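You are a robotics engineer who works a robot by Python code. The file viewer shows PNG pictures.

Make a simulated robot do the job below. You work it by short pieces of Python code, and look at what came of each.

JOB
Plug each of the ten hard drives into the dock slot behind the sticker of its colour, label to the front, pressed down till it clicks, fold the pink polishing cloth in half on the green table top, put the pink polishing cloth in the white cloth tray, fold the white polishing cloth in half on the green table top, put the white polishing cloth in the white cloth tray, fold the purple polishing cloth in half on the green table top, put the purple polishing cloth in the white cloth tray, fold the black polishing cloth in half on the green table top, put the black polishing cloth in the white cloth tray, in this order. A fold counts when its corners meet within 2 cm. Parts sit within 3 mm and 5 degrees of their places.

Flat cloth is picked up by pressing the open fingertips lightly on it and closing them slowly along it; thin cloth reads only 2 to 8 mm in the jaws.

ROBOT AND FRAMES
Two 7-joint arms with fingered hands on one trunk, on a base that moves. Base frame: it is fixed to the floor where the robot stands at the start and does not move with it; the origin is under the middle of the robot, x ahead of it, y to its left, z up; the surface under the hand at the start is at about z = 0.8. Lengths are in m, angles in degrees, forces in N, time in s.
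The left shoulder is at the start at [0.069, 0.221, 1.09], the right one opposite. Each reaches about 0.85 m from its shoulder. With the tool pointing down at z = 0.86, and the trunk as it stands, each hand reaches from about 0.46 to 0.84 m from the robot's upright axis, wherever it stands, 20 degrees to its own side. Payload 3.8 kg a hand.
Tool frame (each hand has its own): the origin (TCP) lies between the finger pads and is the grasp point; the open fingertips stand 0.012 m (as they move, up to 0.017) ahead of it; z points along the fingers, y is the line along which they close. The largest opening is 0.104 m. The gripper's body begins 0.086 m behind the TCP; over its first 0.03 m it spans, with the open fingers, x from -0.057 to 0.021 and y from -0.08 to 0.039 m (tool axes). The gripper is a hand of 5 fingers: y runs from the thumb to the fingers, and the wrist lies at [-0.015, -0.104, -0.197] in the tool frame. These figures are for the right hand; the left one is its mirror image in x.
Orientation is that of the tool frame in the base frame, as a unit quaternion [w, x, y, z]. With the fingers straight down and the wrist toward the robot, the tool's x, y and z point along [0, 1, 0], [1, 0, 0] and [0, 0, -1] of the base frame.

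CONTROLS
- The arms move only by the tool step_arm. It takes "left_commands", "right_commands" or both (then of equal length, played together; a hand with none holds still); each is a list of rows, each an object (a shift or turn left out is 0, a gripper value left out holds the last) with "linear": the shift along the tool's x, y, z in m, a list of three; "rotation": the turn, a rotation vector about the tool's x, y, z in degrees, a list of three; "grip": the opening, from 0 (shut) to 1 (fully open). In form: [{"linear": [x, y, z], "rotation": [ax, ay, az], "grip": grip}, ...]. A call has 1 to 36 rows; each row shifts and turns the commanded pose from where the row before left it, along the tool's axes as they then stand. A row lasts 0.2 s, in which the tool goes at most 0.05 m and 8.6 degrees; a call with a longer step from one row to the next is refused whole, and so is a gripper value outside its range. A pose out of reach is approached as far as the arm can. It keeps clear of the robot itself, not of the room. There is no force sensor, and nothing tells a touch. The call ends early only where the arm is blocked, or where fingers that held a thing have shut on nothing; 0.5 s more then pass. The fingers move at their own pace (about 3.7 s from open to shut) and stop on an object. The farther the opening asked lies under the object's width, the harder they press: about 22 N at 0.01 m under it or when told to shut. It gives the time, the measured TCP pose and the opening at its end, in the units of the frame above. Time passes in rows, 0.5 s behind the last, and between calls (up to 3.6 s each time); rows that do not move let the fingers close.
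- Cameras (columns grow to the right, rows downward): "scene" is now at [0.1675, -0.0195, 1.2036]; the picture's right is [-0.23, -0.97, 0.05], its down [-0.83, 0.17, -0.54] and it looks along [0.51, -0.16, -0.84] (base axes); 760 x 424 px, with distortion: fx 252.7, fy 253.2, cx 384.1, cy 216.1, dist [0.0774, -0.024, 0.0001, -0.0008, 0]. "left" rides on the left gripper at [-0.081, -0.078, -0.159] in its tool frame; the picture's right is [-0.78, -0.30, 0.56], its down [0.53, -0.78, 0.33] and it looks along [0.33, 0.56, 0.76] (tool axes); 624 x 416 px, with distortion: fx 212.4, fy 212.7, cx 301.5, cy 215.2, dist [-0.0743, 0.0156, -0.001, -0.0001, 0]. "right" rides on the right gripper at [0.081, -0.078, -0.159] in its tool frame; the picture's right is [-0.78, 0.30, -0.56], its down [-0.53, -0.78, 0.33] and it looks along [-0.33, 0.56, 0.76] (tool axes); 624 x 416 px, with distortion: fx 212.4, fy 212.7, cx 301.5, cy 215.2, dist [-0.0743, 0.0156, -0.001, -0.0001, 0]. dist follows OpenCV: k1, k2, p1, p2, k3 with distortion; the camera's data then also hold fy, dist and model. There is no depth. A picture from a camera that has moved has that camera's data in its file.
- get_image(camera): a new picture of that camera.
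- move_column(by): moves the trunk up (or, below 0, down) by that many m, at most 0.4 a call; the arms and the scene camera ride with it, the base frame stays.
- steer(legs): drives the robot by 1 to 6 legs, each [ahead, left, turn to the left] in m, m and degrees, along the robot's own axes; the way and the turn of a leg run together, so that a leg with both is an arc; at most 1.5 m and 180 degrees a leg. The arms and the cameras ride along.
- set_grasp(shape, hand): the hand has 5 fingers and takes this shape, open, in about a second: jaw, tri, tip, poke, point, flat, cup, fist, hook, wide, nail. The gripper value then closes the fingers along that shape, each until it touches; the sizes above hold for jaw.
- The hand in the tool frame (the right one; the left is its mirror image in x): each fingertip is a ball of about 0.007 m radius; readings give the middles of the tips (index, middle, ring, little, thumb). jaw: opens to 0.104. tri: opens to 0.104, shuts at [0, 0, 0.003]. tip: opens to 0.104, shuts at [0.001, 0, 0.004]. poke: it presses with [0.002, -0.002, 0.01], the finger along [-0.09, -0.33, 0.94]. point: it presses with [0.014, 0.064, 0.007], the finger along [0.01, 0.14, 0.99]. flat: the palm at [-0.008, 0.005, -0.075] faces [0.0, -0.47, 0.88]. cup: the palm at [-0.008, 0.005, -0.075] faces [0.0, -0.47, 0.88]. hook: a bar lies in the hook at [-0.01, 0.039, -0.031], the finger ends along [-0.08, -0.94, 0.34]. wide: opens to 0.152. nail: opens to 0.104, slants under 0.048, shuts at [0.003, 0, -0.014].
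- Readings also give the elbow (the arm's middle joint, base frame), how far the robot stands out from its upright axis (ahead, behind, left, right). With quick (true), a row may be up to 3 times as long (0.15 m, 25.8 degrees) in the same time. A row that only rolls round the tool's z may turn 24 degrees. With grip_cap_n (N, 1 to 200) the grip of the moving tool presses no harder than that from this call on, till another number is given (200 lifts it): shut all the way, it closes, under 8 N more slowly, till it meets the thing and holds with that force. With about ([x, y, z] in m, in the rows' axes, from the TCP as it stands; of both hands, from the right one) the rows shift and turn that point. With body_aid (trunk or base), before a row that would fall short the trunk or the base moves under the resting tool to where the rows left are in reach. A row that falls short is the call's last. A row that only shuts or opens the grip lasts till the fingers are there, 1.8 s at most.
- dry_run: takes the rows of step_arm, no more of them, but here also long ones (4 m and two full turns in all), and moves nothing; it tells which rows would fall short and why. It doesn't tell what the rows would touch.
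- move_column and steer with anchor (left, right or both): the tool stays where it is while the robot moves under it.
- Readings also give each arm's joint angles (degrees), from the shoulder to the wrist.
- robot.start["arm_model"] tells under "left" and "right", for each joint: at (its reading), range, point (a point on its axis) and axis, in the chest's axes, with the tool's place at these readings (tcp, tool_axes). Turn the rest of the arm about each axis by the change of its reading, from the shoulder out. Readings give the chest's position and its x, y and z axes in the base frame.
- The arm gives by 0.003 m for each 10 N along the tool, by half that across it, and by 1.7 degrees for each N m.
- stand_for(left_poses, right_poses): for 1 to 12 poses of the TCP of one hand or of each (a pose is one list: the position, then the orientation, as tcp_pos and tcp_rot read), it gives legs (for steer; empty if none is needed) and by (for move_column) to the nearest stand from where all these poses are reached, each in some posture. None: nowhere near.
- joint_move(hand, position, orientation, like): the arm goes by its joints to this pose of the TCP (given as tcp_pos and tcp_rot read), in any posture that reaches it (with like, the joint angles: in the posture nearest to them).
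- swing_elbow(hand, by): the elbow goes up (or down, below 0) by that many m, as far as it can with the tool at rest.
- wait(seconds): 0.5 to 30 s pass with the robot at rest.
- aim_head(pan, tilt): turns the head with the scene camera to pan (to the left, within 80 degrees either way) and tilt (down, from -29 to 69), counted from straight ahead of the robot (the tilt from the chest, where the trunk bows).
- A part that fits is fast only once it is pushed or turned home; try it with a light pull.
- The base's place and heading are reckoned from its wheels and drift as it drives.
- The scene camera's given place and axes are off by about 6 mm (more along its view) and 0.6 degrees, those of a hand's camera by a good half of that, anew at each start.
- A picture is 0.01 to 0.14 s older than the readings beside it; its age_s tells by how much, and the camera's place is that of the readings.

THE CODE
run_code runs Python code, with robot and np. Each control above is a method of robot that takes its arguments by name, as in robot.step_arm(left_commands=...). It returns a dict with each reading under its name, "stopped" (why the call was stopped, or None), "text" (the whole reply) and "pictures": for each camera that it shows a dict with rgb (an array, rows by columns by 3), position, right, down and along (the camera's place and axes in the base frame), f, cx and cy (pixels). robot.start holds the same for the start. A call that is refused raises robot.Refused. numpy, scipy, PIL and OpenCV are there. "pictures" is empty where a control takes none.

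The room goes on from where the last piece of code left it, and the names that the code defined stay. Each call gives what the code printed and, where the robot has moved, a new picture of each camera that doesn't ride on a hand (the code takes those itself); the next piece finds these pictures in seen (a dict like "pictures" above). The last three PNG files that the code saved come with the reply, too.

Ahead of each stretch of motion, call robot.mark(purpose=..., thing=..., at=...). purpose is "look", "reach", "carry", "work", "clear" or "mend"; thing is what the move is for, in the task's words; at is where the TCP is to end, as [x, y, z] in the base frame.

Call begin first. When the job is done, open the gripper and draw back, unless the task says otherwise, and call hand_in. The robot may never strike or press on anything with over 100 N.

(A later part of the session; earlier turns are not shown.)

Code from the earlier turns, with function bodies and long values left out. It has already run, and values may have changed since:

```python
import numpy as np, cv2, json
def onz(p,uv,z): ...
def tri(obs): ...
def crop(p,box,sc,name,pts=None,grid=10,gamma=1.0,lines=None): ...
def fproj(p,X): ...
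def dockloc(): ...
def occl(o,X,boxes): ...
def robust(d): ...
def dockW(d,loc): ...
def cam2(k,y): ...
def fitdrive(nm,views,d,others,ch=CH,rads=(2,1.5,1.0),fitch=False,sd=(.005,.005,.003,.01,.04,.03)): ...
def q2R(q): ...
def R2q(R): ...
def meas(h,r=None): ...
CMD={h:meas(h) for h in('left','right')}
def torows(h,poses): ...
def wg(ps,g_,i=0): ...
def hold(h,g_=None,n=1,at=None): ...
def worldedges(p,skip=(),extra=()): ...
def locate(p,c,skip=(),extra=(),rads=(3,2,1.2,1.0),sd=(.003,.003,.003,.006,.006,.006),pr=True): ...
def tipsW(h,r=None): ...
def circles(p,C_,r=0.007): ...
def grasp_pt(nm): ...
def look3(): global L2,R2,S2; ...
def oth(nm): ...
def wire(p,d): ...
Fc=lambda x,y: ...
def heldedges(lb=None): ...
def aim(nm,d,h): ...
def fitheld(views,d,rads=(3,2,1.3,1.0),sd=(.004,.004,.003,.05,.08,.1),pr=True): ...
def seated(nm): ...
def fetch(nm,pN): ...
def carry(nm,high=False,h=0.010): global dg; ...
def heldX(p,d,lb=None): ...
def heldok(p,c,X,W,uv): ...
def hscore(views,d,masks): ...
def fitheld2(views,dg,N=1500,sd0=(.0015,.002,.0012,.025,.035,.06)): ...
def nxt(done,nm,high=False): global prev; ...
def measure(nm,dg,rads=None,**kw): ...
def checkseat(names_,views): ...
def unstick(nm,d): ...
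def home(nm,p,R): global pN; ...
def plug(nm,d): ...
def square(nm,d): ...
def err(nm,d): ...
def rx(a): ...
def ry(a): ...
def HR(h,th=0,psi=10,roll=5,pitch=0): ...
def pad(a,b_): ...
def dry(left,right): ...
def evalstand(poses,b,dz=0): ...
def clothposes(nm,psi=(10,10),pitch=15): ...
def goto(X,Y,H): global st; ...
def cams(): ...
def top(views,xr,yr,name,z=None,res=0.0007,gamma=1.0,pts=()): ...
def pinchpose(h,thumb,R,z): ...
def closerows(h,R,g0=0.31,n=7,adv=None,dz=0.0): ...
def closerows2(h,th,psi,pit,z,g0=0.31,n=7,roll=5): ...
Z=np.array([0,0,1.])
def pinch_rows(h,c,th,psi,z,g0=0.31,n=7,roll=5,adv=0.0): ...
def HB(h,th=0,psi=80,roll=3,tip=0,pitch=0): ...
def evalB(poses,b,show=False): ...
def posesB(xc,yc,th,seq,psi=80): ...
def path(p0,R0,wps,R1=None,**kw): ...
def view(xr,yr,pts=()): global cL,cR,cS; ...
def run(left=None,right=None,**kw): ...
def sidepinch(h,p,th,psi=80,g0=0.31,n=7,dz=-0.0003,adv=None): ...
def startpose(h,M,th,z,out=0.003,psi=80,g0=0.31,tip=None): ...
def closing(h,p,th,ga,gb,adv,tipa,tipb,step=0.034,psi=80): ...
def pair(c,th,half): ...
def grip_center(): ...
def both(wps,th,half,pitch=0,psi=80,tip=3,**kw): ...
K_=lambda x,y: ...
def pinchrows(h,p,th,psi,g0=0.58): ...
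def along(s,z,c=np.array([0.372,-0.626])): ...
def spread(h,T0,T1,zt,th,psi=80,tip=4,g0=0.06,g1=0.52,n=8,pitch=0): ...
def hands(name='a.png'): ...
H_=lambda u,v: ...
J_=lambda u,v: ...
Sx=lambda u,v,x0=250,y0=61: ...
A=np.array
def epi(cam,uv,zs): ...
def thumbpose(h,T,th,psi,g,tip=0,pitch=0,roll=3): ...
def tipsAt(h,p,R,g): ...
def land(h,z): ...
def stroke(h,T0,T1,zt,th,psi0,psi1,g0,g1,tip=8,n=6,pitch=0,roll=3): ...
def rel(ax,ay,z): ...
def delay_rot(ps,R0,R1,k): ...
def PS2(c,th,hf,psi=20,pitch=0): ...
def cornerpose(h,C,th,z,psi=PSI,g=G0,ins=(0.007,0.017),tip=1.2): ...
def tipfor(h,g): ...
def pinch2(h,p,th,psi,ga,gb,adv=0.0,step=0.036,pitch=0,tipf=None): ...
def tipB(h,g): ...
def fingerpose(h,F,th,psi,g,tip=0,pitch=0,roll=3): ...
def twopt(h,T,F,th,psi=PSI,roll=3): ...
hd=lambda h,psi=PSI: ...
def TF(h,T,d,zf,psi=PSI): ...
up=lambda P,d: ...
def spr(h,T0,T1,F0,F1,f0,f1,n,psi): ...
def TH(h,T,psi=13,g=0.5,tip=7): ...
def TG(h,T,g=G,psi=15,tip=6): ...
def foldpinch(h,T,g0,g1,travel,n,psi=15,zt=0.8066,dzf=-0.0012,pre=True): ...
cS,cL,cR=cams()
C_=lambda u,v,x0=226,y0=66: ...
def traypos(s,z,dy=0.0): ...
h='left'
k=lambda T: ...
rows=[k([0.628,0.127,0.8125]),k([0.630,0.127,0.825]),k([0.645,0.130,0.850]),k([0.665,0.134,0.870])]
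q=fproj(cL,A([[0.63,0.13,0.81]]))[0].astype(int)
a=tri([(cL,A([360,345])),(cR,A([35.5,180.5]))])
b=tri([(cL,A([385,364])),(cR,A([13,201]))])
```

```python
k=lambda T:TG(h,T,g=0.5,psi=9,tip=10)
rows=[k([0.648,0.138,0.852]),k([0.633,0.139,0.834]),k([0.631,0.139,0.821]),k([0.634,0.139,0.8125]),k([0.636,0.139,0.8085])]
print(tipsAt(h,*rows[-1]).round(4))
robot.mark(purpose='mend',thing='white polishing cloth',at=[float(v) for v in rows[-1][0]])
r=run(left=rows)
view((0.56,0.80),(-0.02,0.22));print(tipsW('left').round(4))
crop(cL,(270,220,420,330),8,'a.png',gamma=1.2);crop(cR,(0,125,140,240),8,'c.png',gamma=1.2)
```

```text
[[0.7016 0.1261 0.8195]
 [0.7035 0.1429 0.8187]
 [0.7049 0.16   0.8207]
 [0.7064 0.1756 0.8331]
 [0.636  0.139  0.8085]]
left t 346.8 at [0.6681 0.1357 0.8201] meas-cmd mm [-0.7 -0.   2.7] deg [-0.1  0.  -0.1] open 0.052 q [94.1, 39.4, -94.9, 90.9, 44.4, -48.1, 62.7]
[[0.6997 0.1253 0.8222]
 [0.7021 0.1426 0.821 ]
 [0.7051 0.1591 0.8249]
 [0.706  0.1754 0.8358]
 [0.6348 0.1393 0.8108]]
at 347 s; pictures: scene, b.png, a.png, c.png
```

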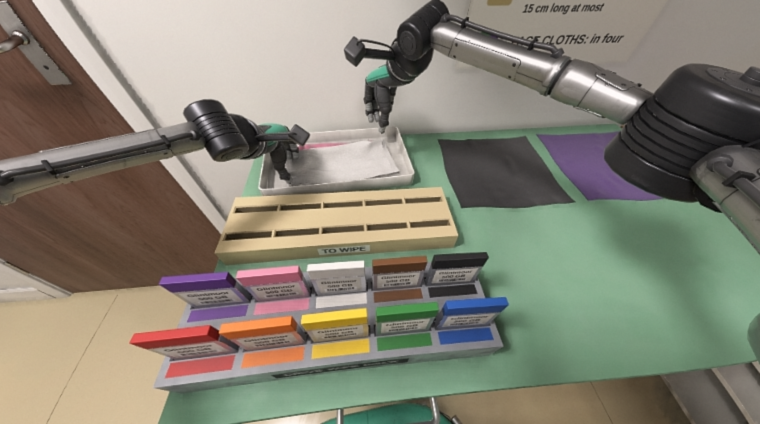

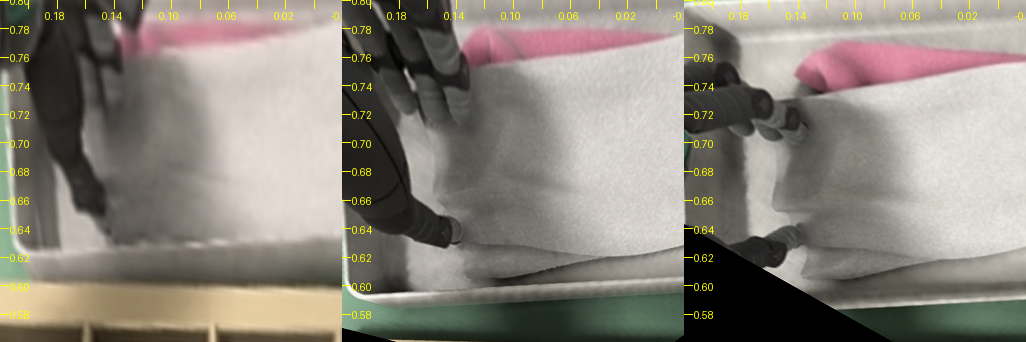

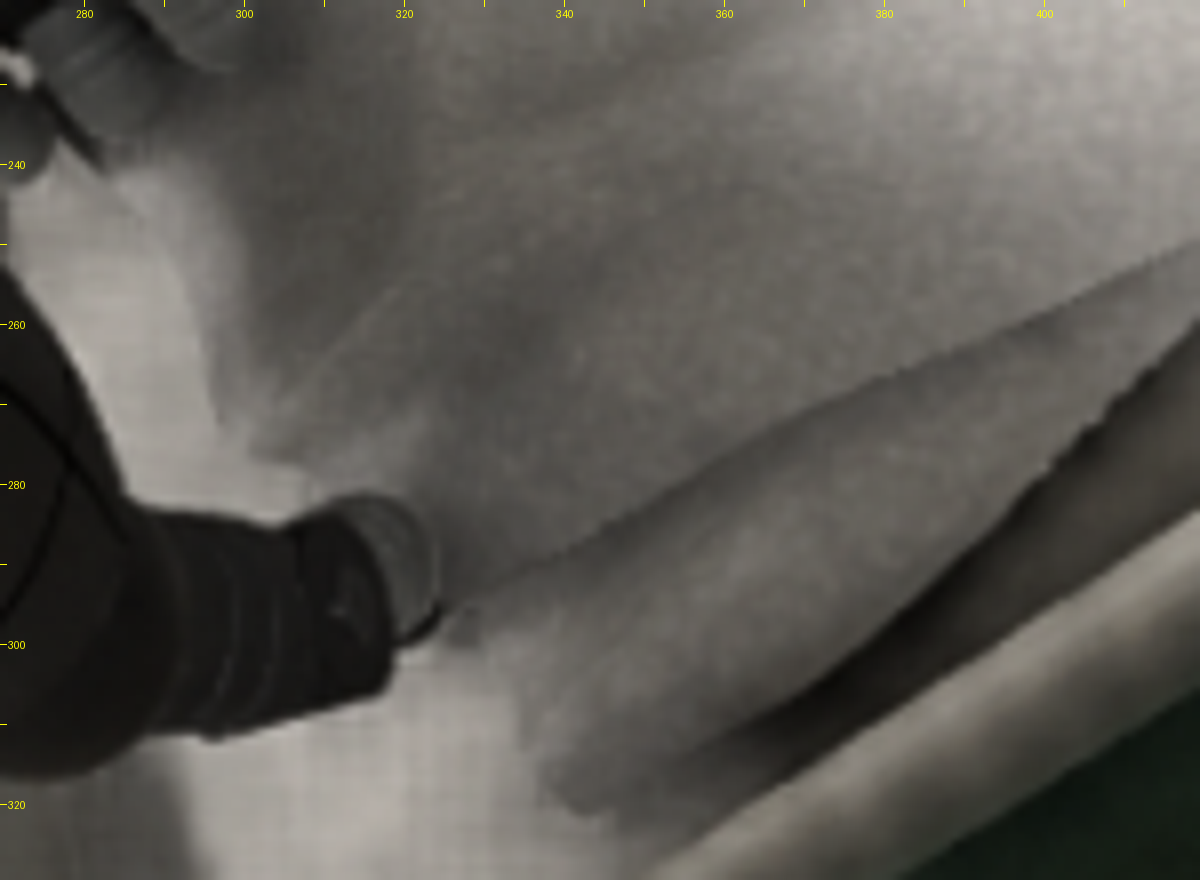

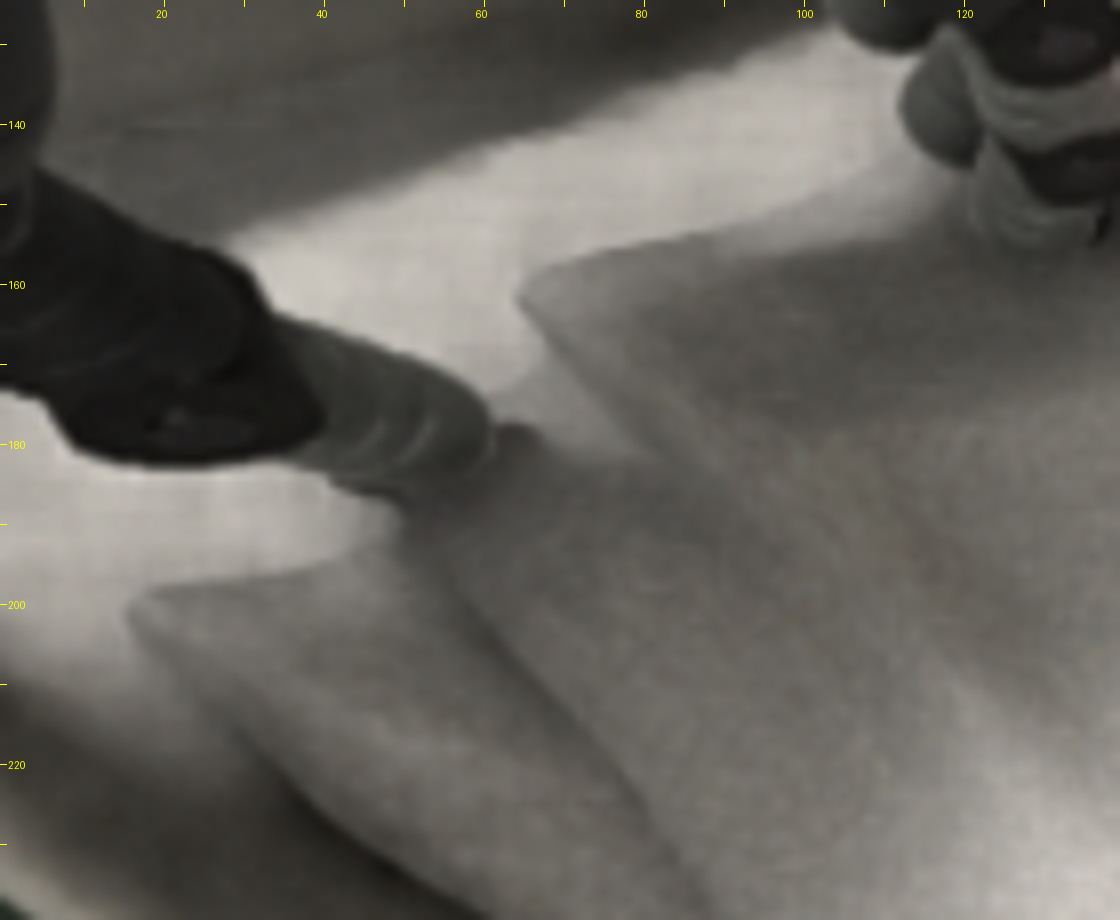

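```python
rows=[k([0.636-0.010*f,0.139+0.001*f,0.8088]) for f in np.linspace(0.33,1,3)]
robot.mark(purpose='mend',thing='white polishing cloth',at=[float(v) for v in rows[-1][0]])
r=run(left=rows)
view((0.56,0.80),(-0.02,0.22));print(tipsW('left').round(4))
crop(cL,(270,220,420,330),8,'a.png',gamma=1.2);crop(cR,(0,125,140,240),8,'c.png',gamma=1.2)
```

```text
left t 347.9 at [0.6597 0.1365 0.8191] meas-cmd mm [ 0.9 -0.2  1.4] deg [-0.1 -0.1 -0. ] open 0.0499 q [95.2, 40.8, -96.5, 93.6, 43.4, -48.3, 65.0]
[[0.6913 0.1261 0.8212]
 [0.6937 0.1434 0.82  ]
 [0.6967 0.1599 0.824 ]
 [0.6976 0.1761 0.8349]
 [0.6296 0.1393 0.8104]]
at 348 s; pictures: scene, b.png, a.png, c.png
```

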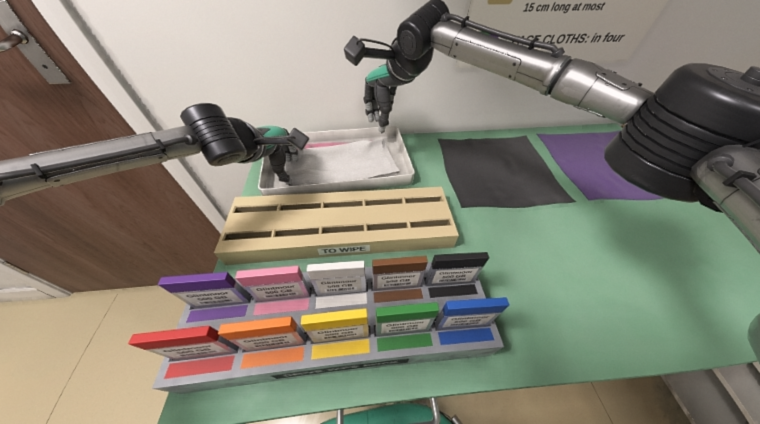

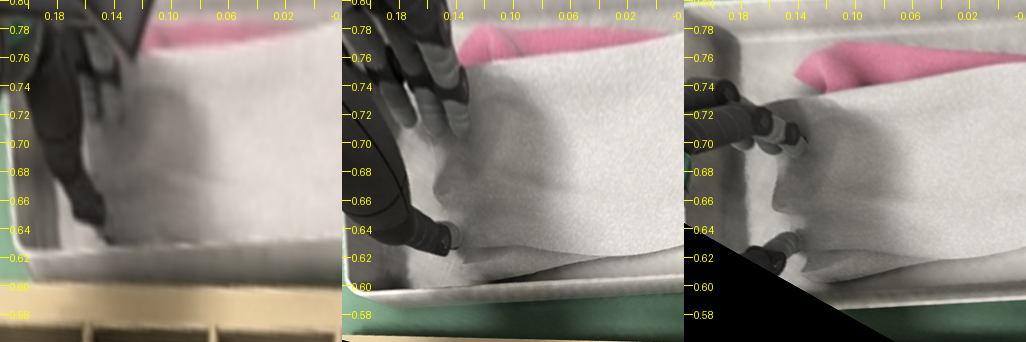

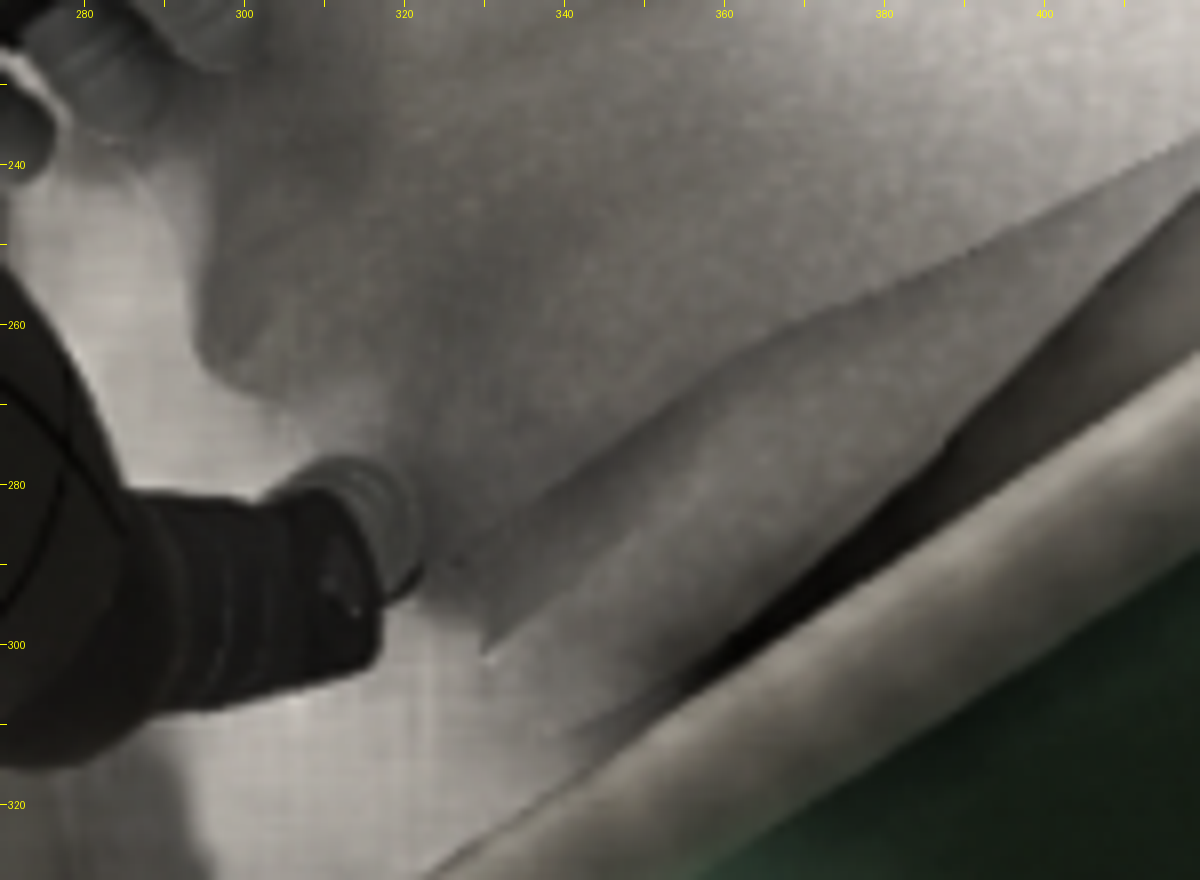

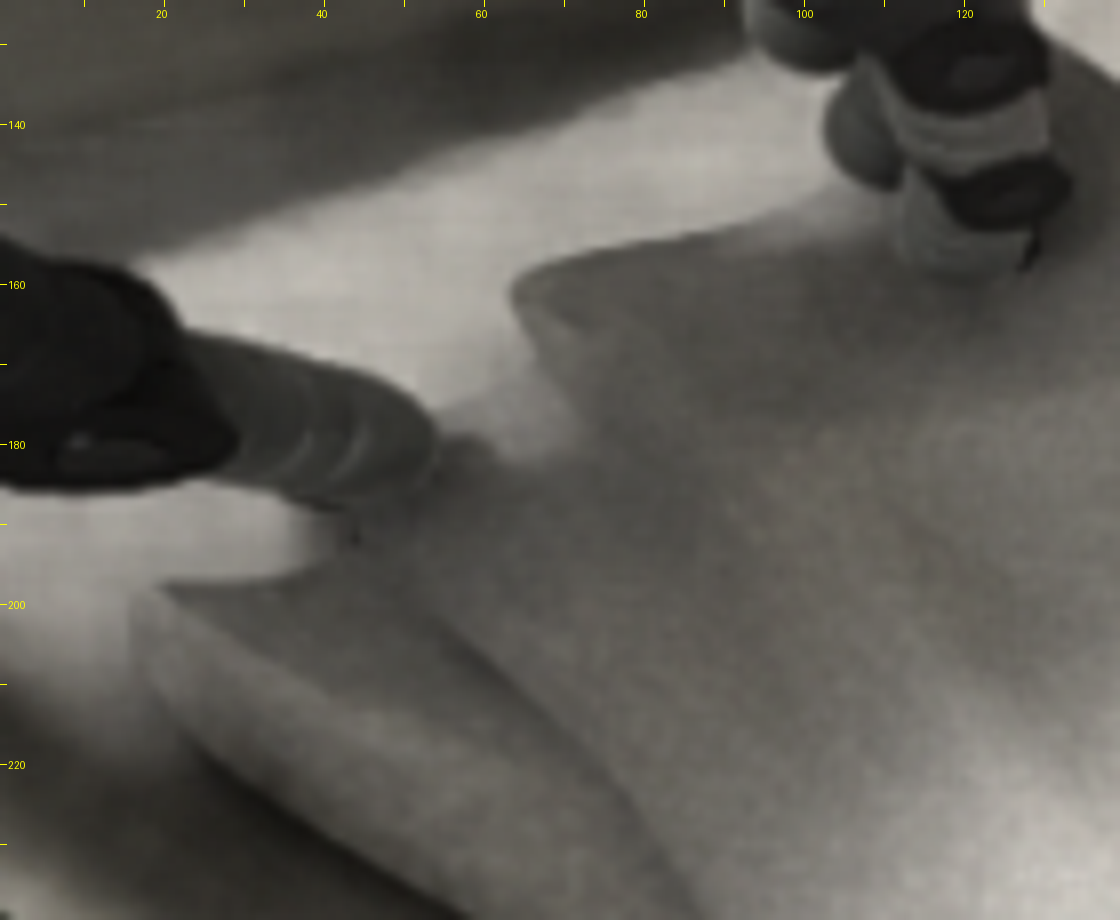

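```python
T=[0.631,0.139,0.8108]
rows=[TG(h,T,g=g,psi=9,tip=10.5) for g in np.linspace(0.5,0.14,9)]
robot.mark(purpose='mend',thing='white polishing cloth',at=[float(v) for v in rows[-1][0]])
r=run(left=rows)
view((0.56,0.80),(-0.02,0.22));print(tipsW('left').round(4))
crop(cL,(250,190,420,330),7,'a.png',gamma=1.2);crop(cR,(0,110,160,240),7,'c.png',gamma=1.2)
```

```text
left t 350.2 at [0.6461 0.1388 0.8165] meas-cmd mm [ 0.7  1.1 -0. ] deg [-0.1 -0.1 -0. ] open 0.0151 q [94.2, 43.0, -96.2, 97.5, 40.7, -49.3, 67.1]
[[0.655  0.1319 0.8172]
 [0.659  0.1486 0.8156]
 [0.6622 0.1643 0.8164]
 [0.6624 0.1813 0.8288]
 [0.6478 0.1363 0.8211]]
at 351 s; pictures: scene, b.png, a.png, c.png
```

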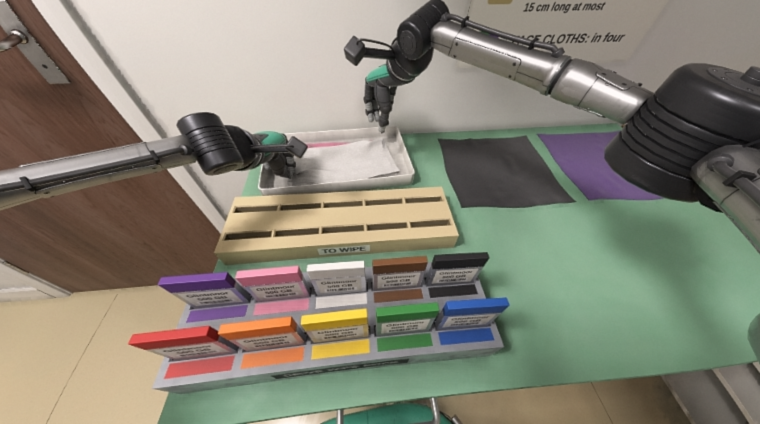

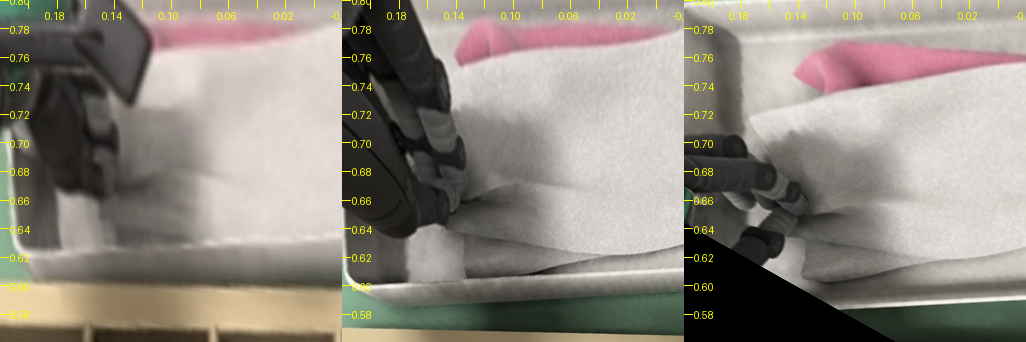

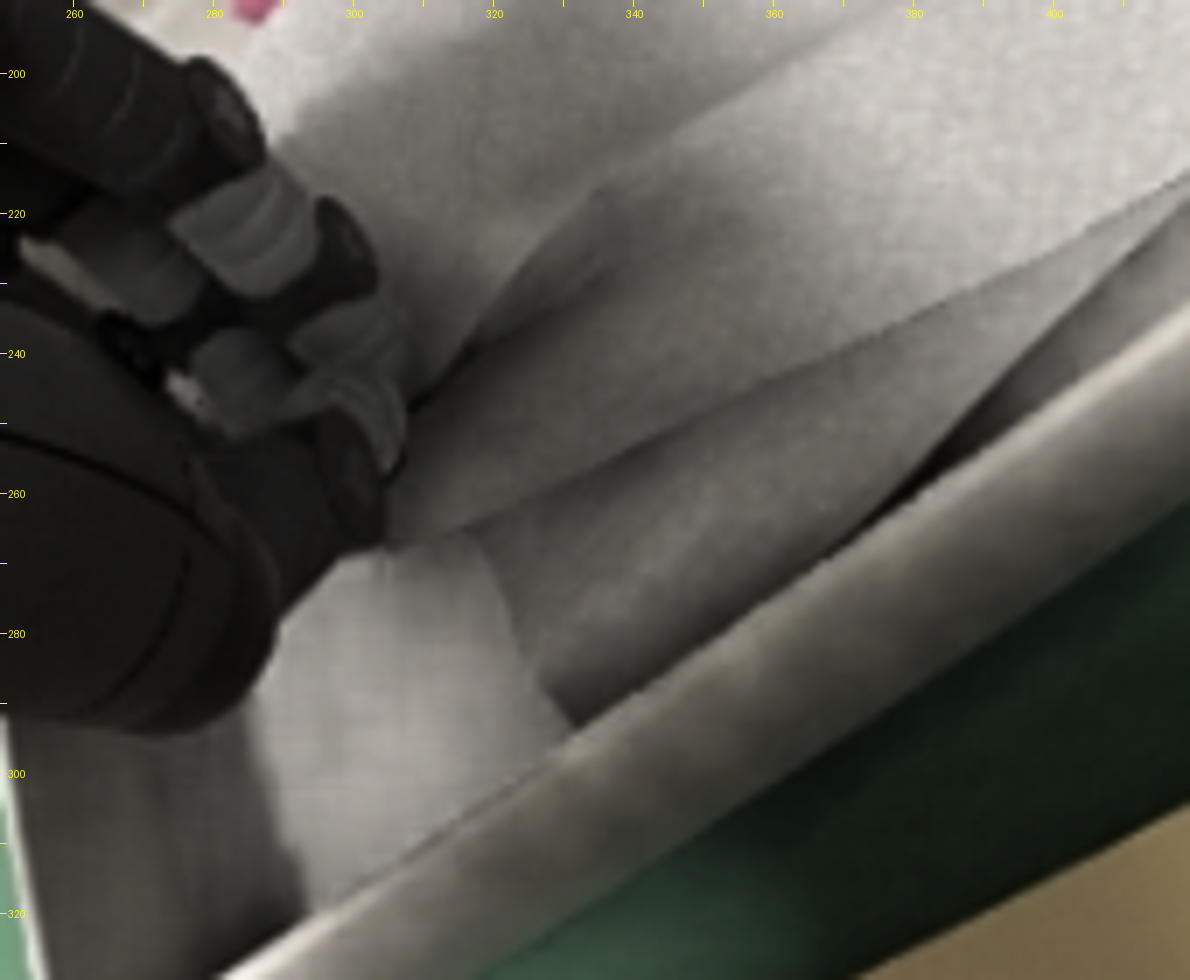

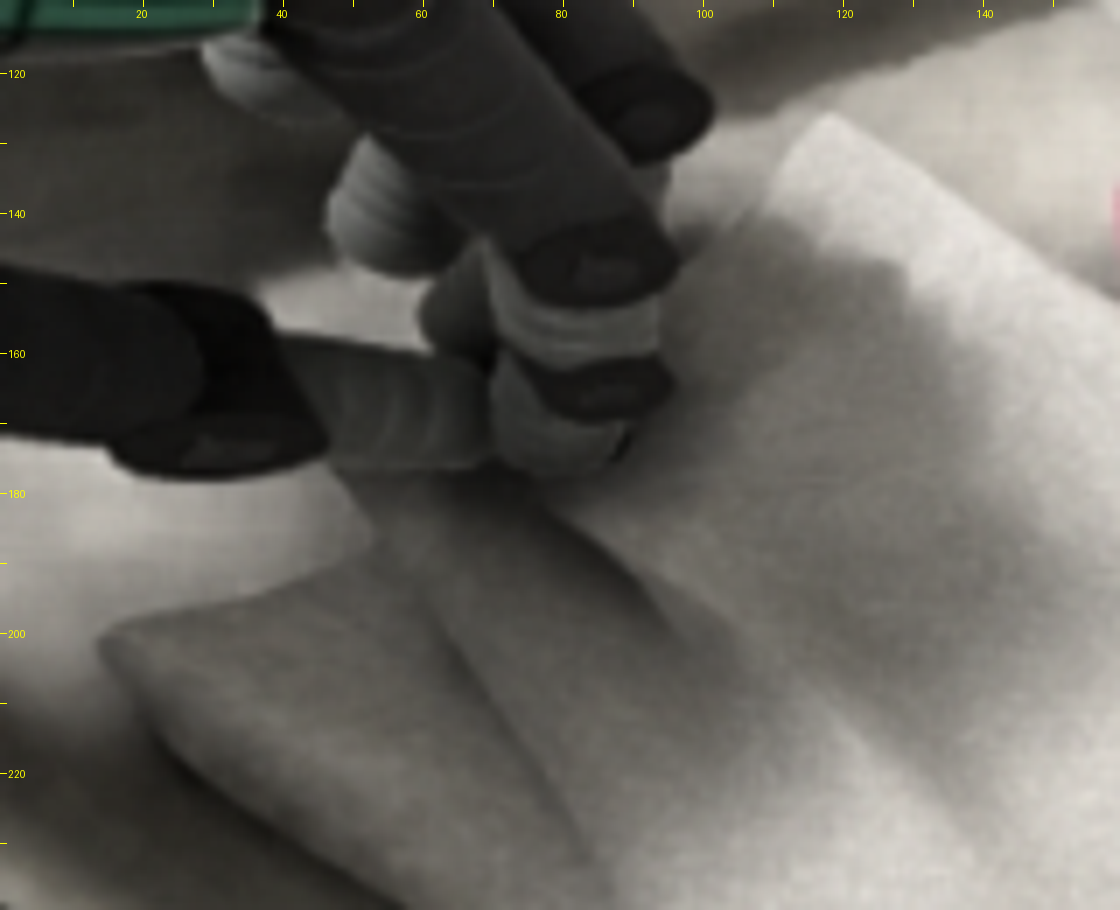

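```python
p,R=CMD[h]
rows=[(p+Z*0.008,R,0.16),(p+A([0.002,0,0.020]),R,0.21),(p+A([0.008,0,0.032]),R,0.27),(p+A([0.016,0.002,0.040]),R,0.32)]
robot.mark(purpose='mend',thing='white polishing cloth',at=[float(v) for v in rows[-1][0]])
r=run(left=rows)
view((0.56,0.80),(-0.02,0.22));print(tipsW('left').round(4))
crop(cL,(270,220,440,360),7,'a.png',gamma=1.4);crop(cR,(0,110,160,240),7,'c.png',gamma=1.4)
top([cL,cR],(0.58,0.76),(0.02,0.20),'b.png',z=0.812,res=0.00025,gamma=1.6)
```

```text
left t 352.0 at [0.662  0.1395 0.8561] meas-cmd mm [ 0.6 -0.2 -0.4] deg [-0.1 -0.1 -0.2] open 0.0326 q [97.5, 42.0, -93.7, 95.1, 47.3, -51.1, 61.4]
[[0.6843 0.1313 0.8574]
 [0.6864 0.148  0.8558]
 [0.6899 0.1633 0.8593]
 [0.6907 0.1803 0.8708]
 [0.6388 0.1425 0.8489]]
at 352 s; pictures: scene, a.png, c.png, b.png
```

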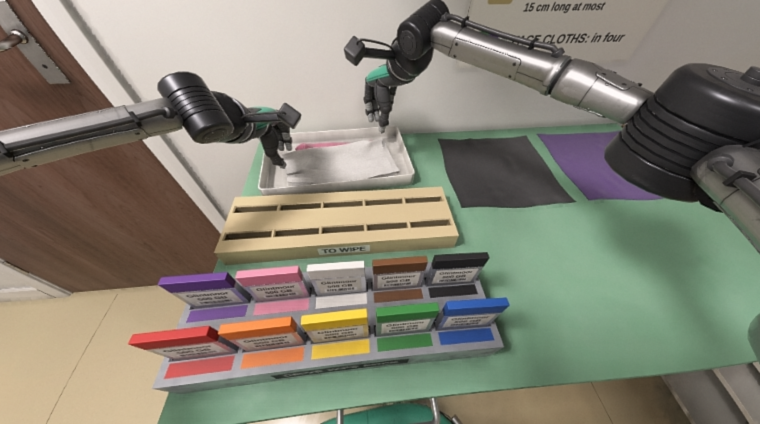

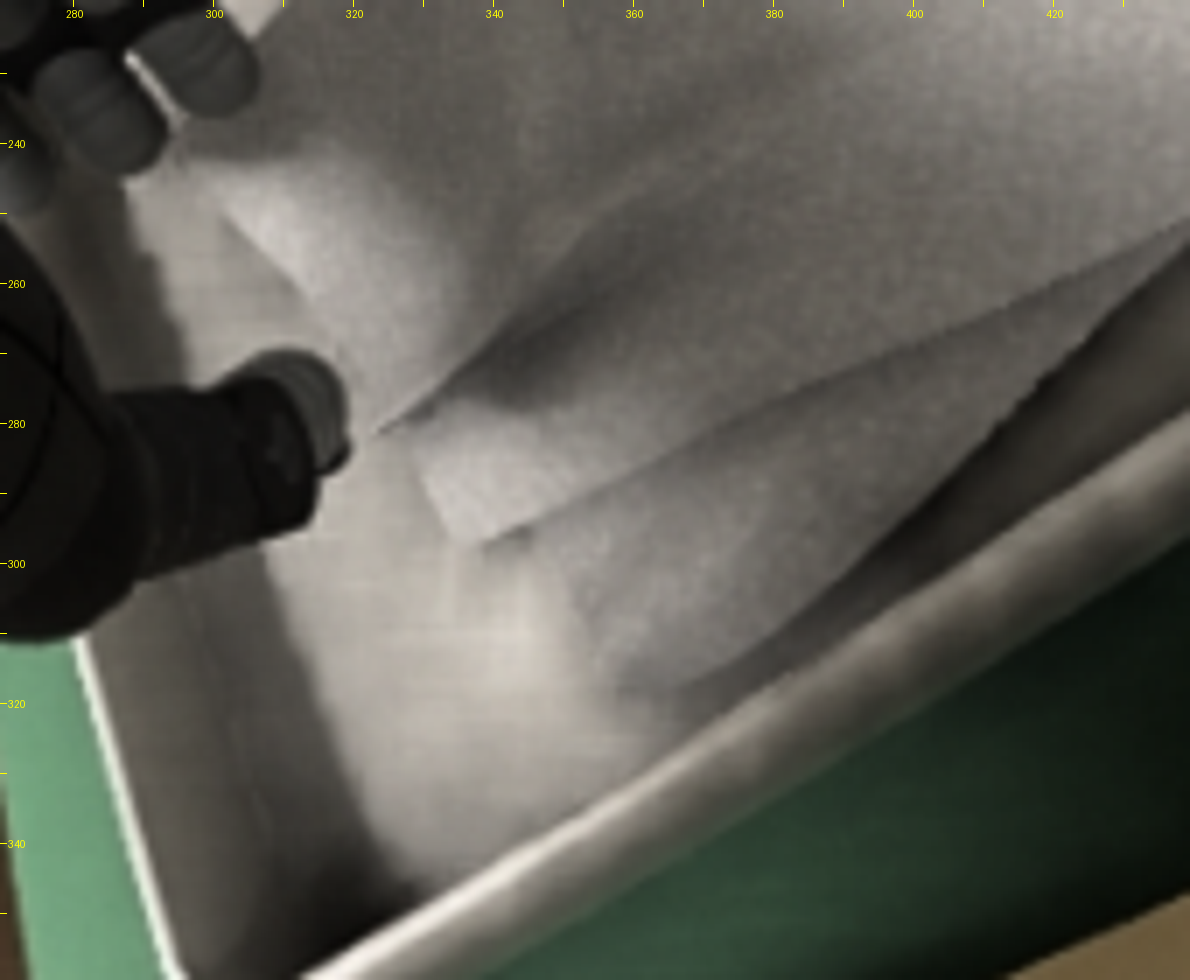

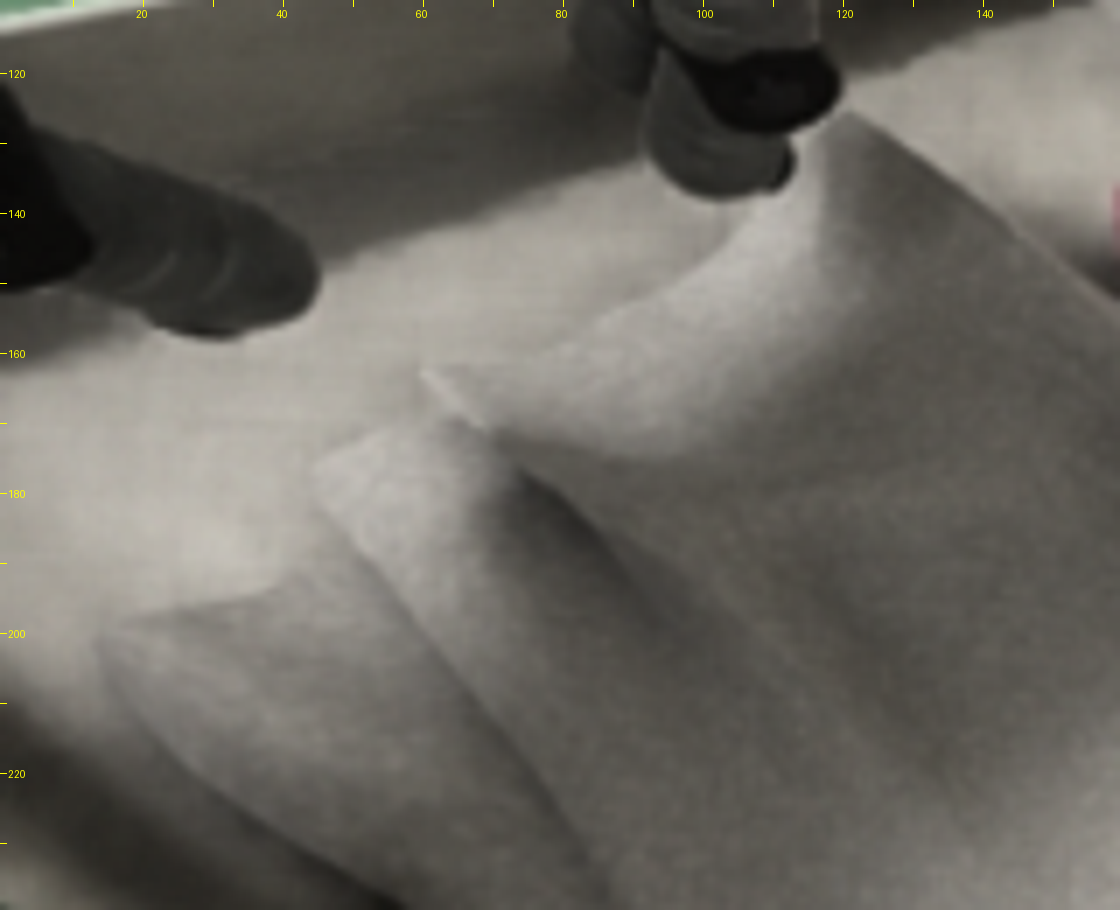

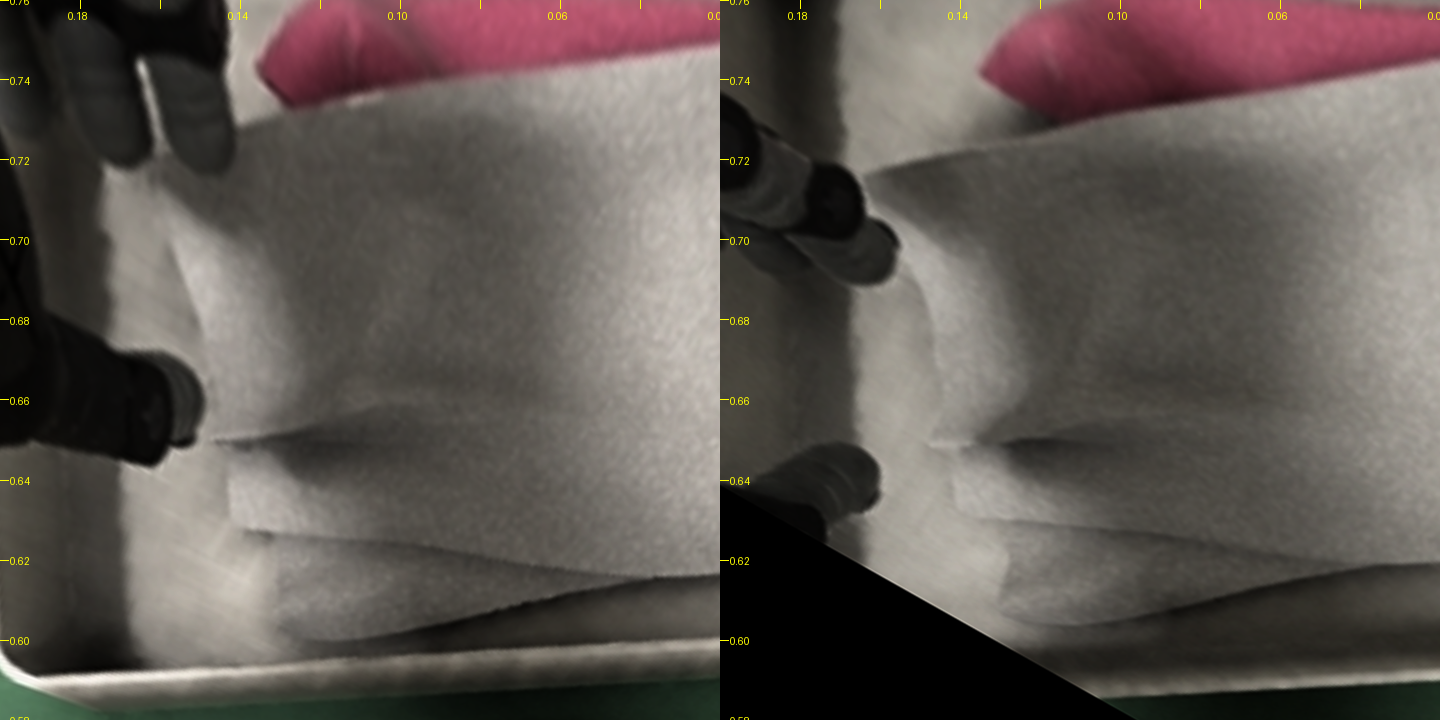

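```python
print('ridge end',tri([(cL,A([323,281])),(cR,A([60,162]))]))
print('top corner',tri([(cL,A([336.5,298])),(cR,A([44,178]))]))
print('bottom corner',tri([(cL,A([361,320])),(cR,A([13,201]))]))
print('ridge mid',tri([(cL,A([337,272])),(cR,A([76,177]))]),tri([(cL,A([345,263])),(cR,A([88,187]))]))
crop(cS,(275,150,325,192),20,'c.png',gamma=1.5)
```

```text
ridge end (array([0.64874037, 0.14583815, 0.81486587]), [array([-0.1, -0. ]), array([0. , 0.1])])
top corner (array([0.63162878, 0.14375084, 0.80404783]), [array([-0.4, -0.1]), array([0. , 0.4])])
bottom corner (array([0.60437048, 0.13215077, 0.80458506]), [array([-2.4, -0.8]), array([-0.2,  2.5])])
ridge mid (array([0.65026793, 0.12930452, 0.81139455]), [array([0.4, 0.1]), array([-0. , -0.5])]) (array([0.65246547, 0.11662598, 0.81186622]), [array([1.9, 0.3]), array([-0.2, -1.9])])
at 352 s; pictures: c.png
```

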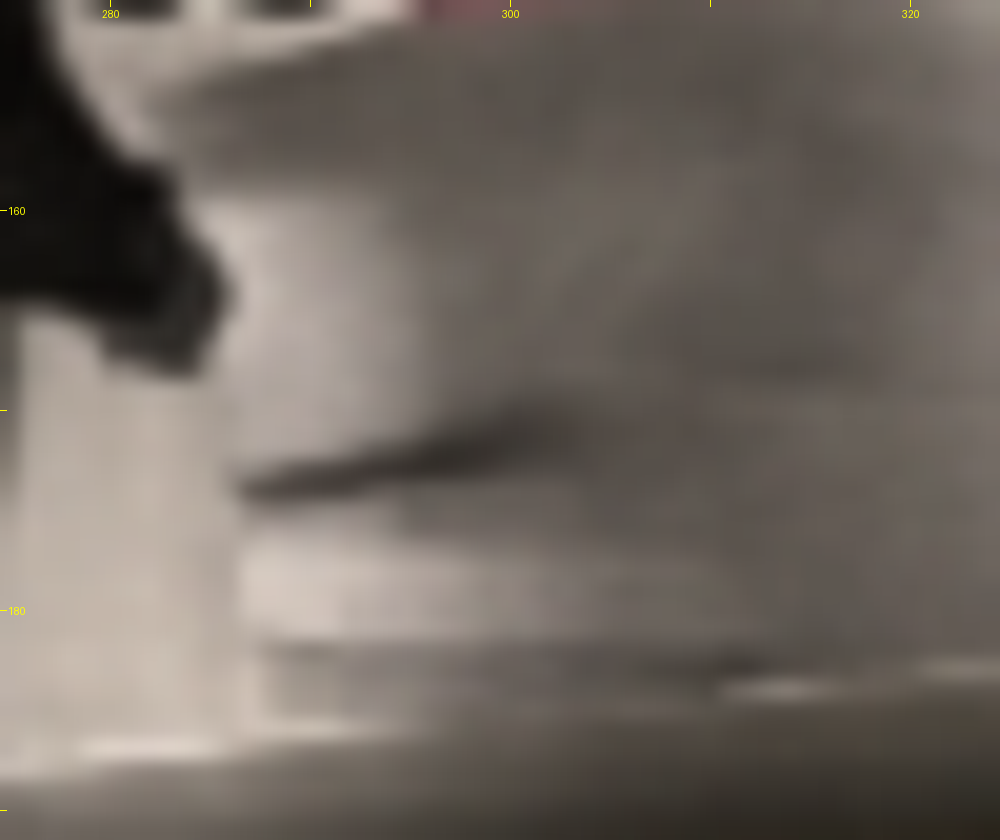

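```python
k=lambda T:TG(h,T,g=0.42,psi=9,tip=11)
rows=[k([0.638,0.143,0.834]),k([0.638,0.143,0.820]),k([0.639,0.143,0.8115]),k([0.639,0.143,0.8075])]+[k([0.639-0.014*f,0.143,0.8075]) for f in np.linspace(0.25,1,4)]
print(tipsAt(h,*rows[-1]).round(4))
robot.mark(purpose='mend',thing='white polishing cloth',at=[float(v) for v in rows[-1][0]])
r=run(left=rows)
view((0.56,0.80),(-0.02,0.22));print(tipsW('left').round(4))
crop(cL,(270,220,420,330),8,'a.png',gamma=1.2);crop(cR,(0,125,140,240),8,'c.png',gamma=1.2)
```

```text
[[0.6823 0.1309 0.8181]
 [0.6842 0.1478 0.8172]
 [0.6856 0.1649 0.8193]
 [0.6869 0.1805 0.8317]
 [0.625  0.143  0.8075]]
left t 354.1 at [0.6557 0.1402 0.8185] meas-cmd mm [2.1 0.  2.4] deg [-0.2 -0.2 -0. ] open 0.0423 q [93.9, 42.3, -95.5, 95.4, 41.0, -48.4, 66.0]
[[0.6839 0.1307 0.8201]
 [0.6863 0.1481 0.8197]
 [0.6872 0.1639 0.8226]
 [0.6882 0.1804 0.8342]
 [0.6314 0.142  0.8102]]
at 354 s; pictures: scene, b.png, a.png, c.png
```

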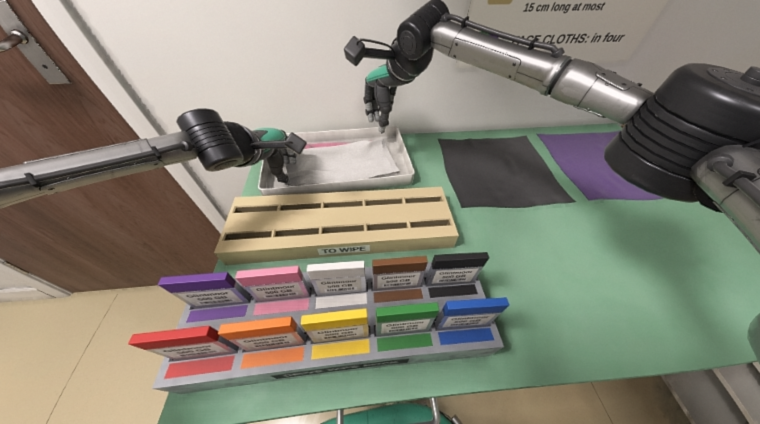

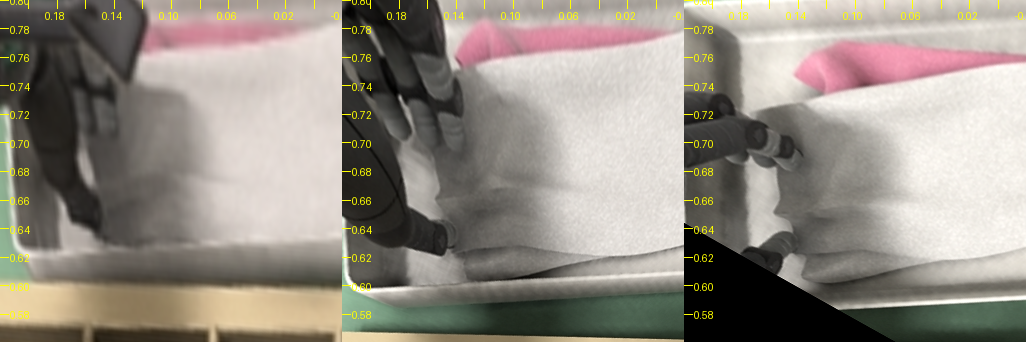

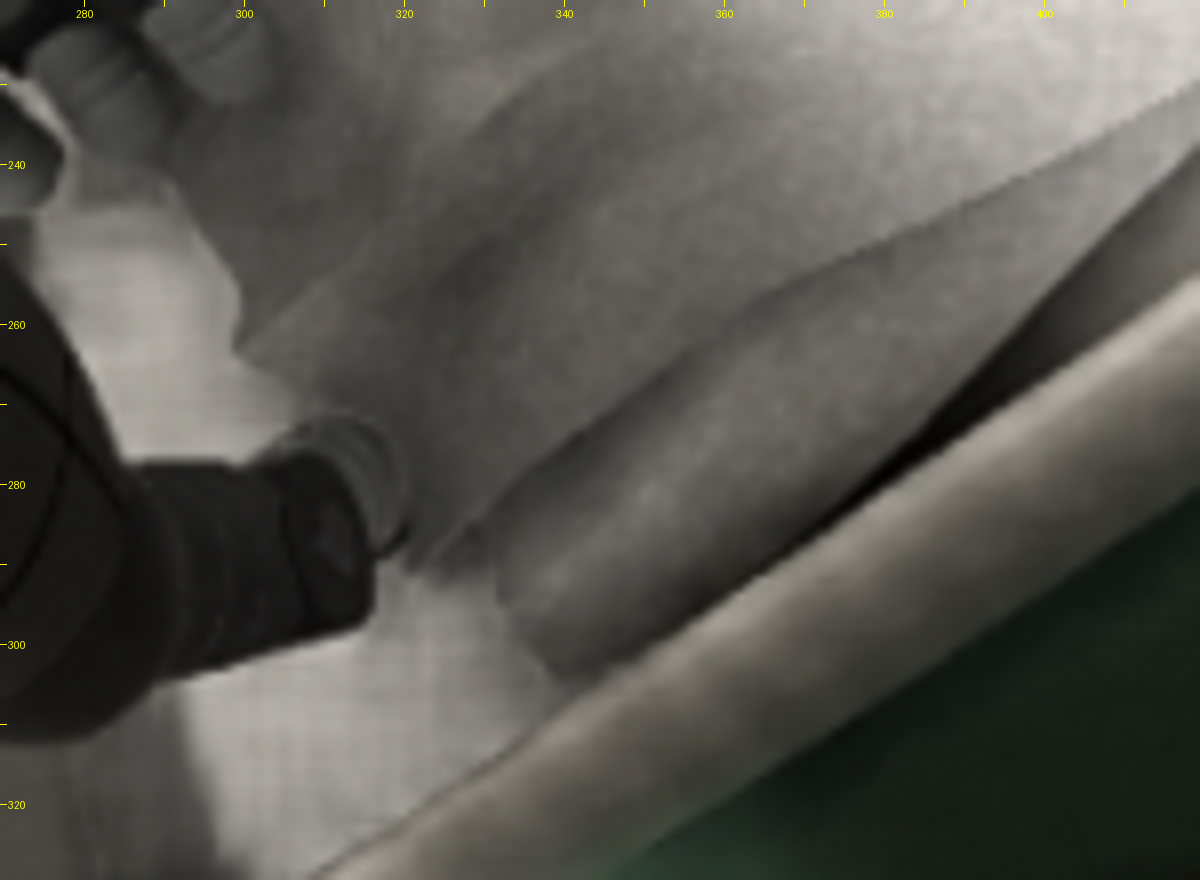

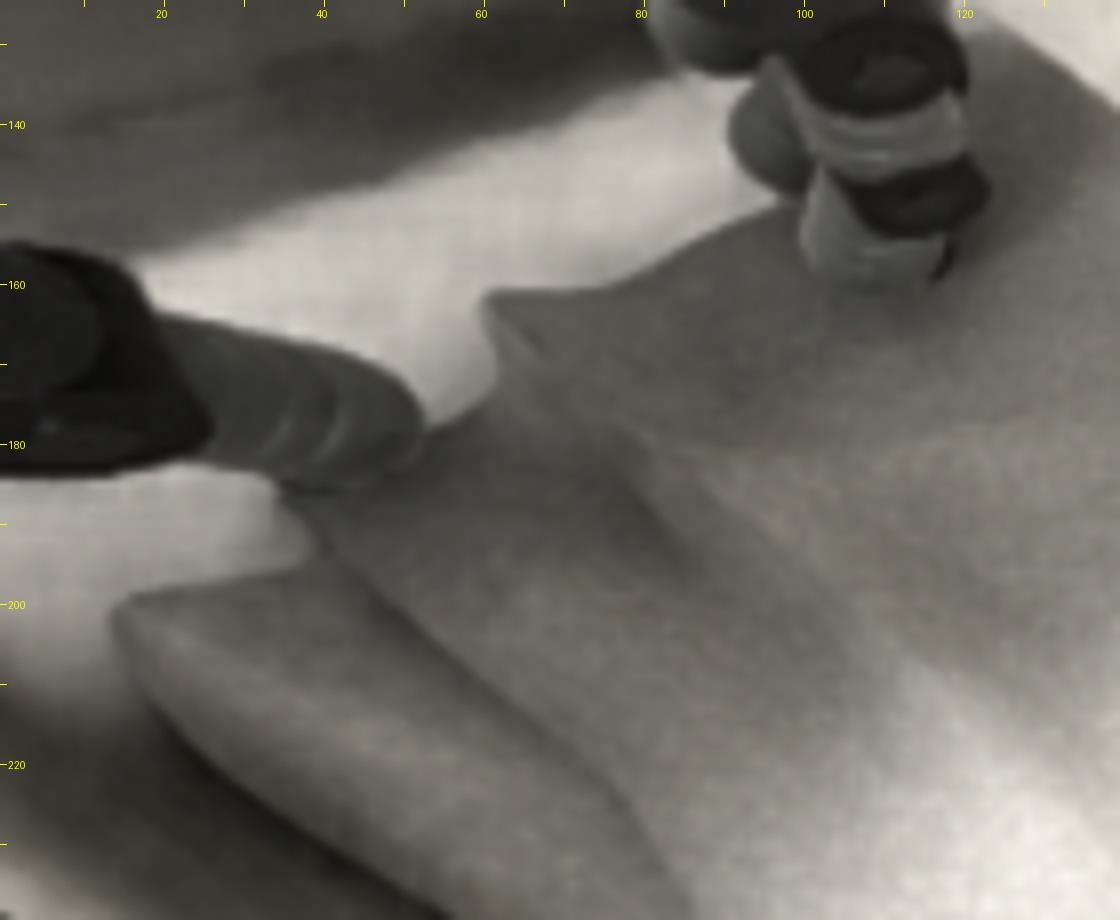

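```python
print('joint cover',tri([(cL,A([310,287])),(cR,A([9,179]))]))
print('top corner',tri([(cL,A([321,290.5])),(cR,A([34,185]))]))
print('bottom corner',tri([(cL,A([341,305])),(cR,A([13.5,202]))]))
print('rim', onz(cL,A([330,326]),0.829),onz(cL,A([360,302]),0.829))
hands('a.png')
```

```text
joint cover (array([0.61546053, 0.13800727, 0.82723924]), [array([0.5, 0. ]), array([-0.3, -0.5])])
top corner (array([0.62272042, 0.14245621, 0.80117506]), [array([-0.7, -0. ]), array([0.3, 0.6])])
bottom corner (array([0.60417522, 0.13232034, 0.80200792]), [array([-2.9, -0.4]), array([0.8, 2.6])])
rim [0.58386467 0.1331787  0.829     ] [0.58749831 0.10898795 0.829     ]
at 354 s; pictures: a.png
```

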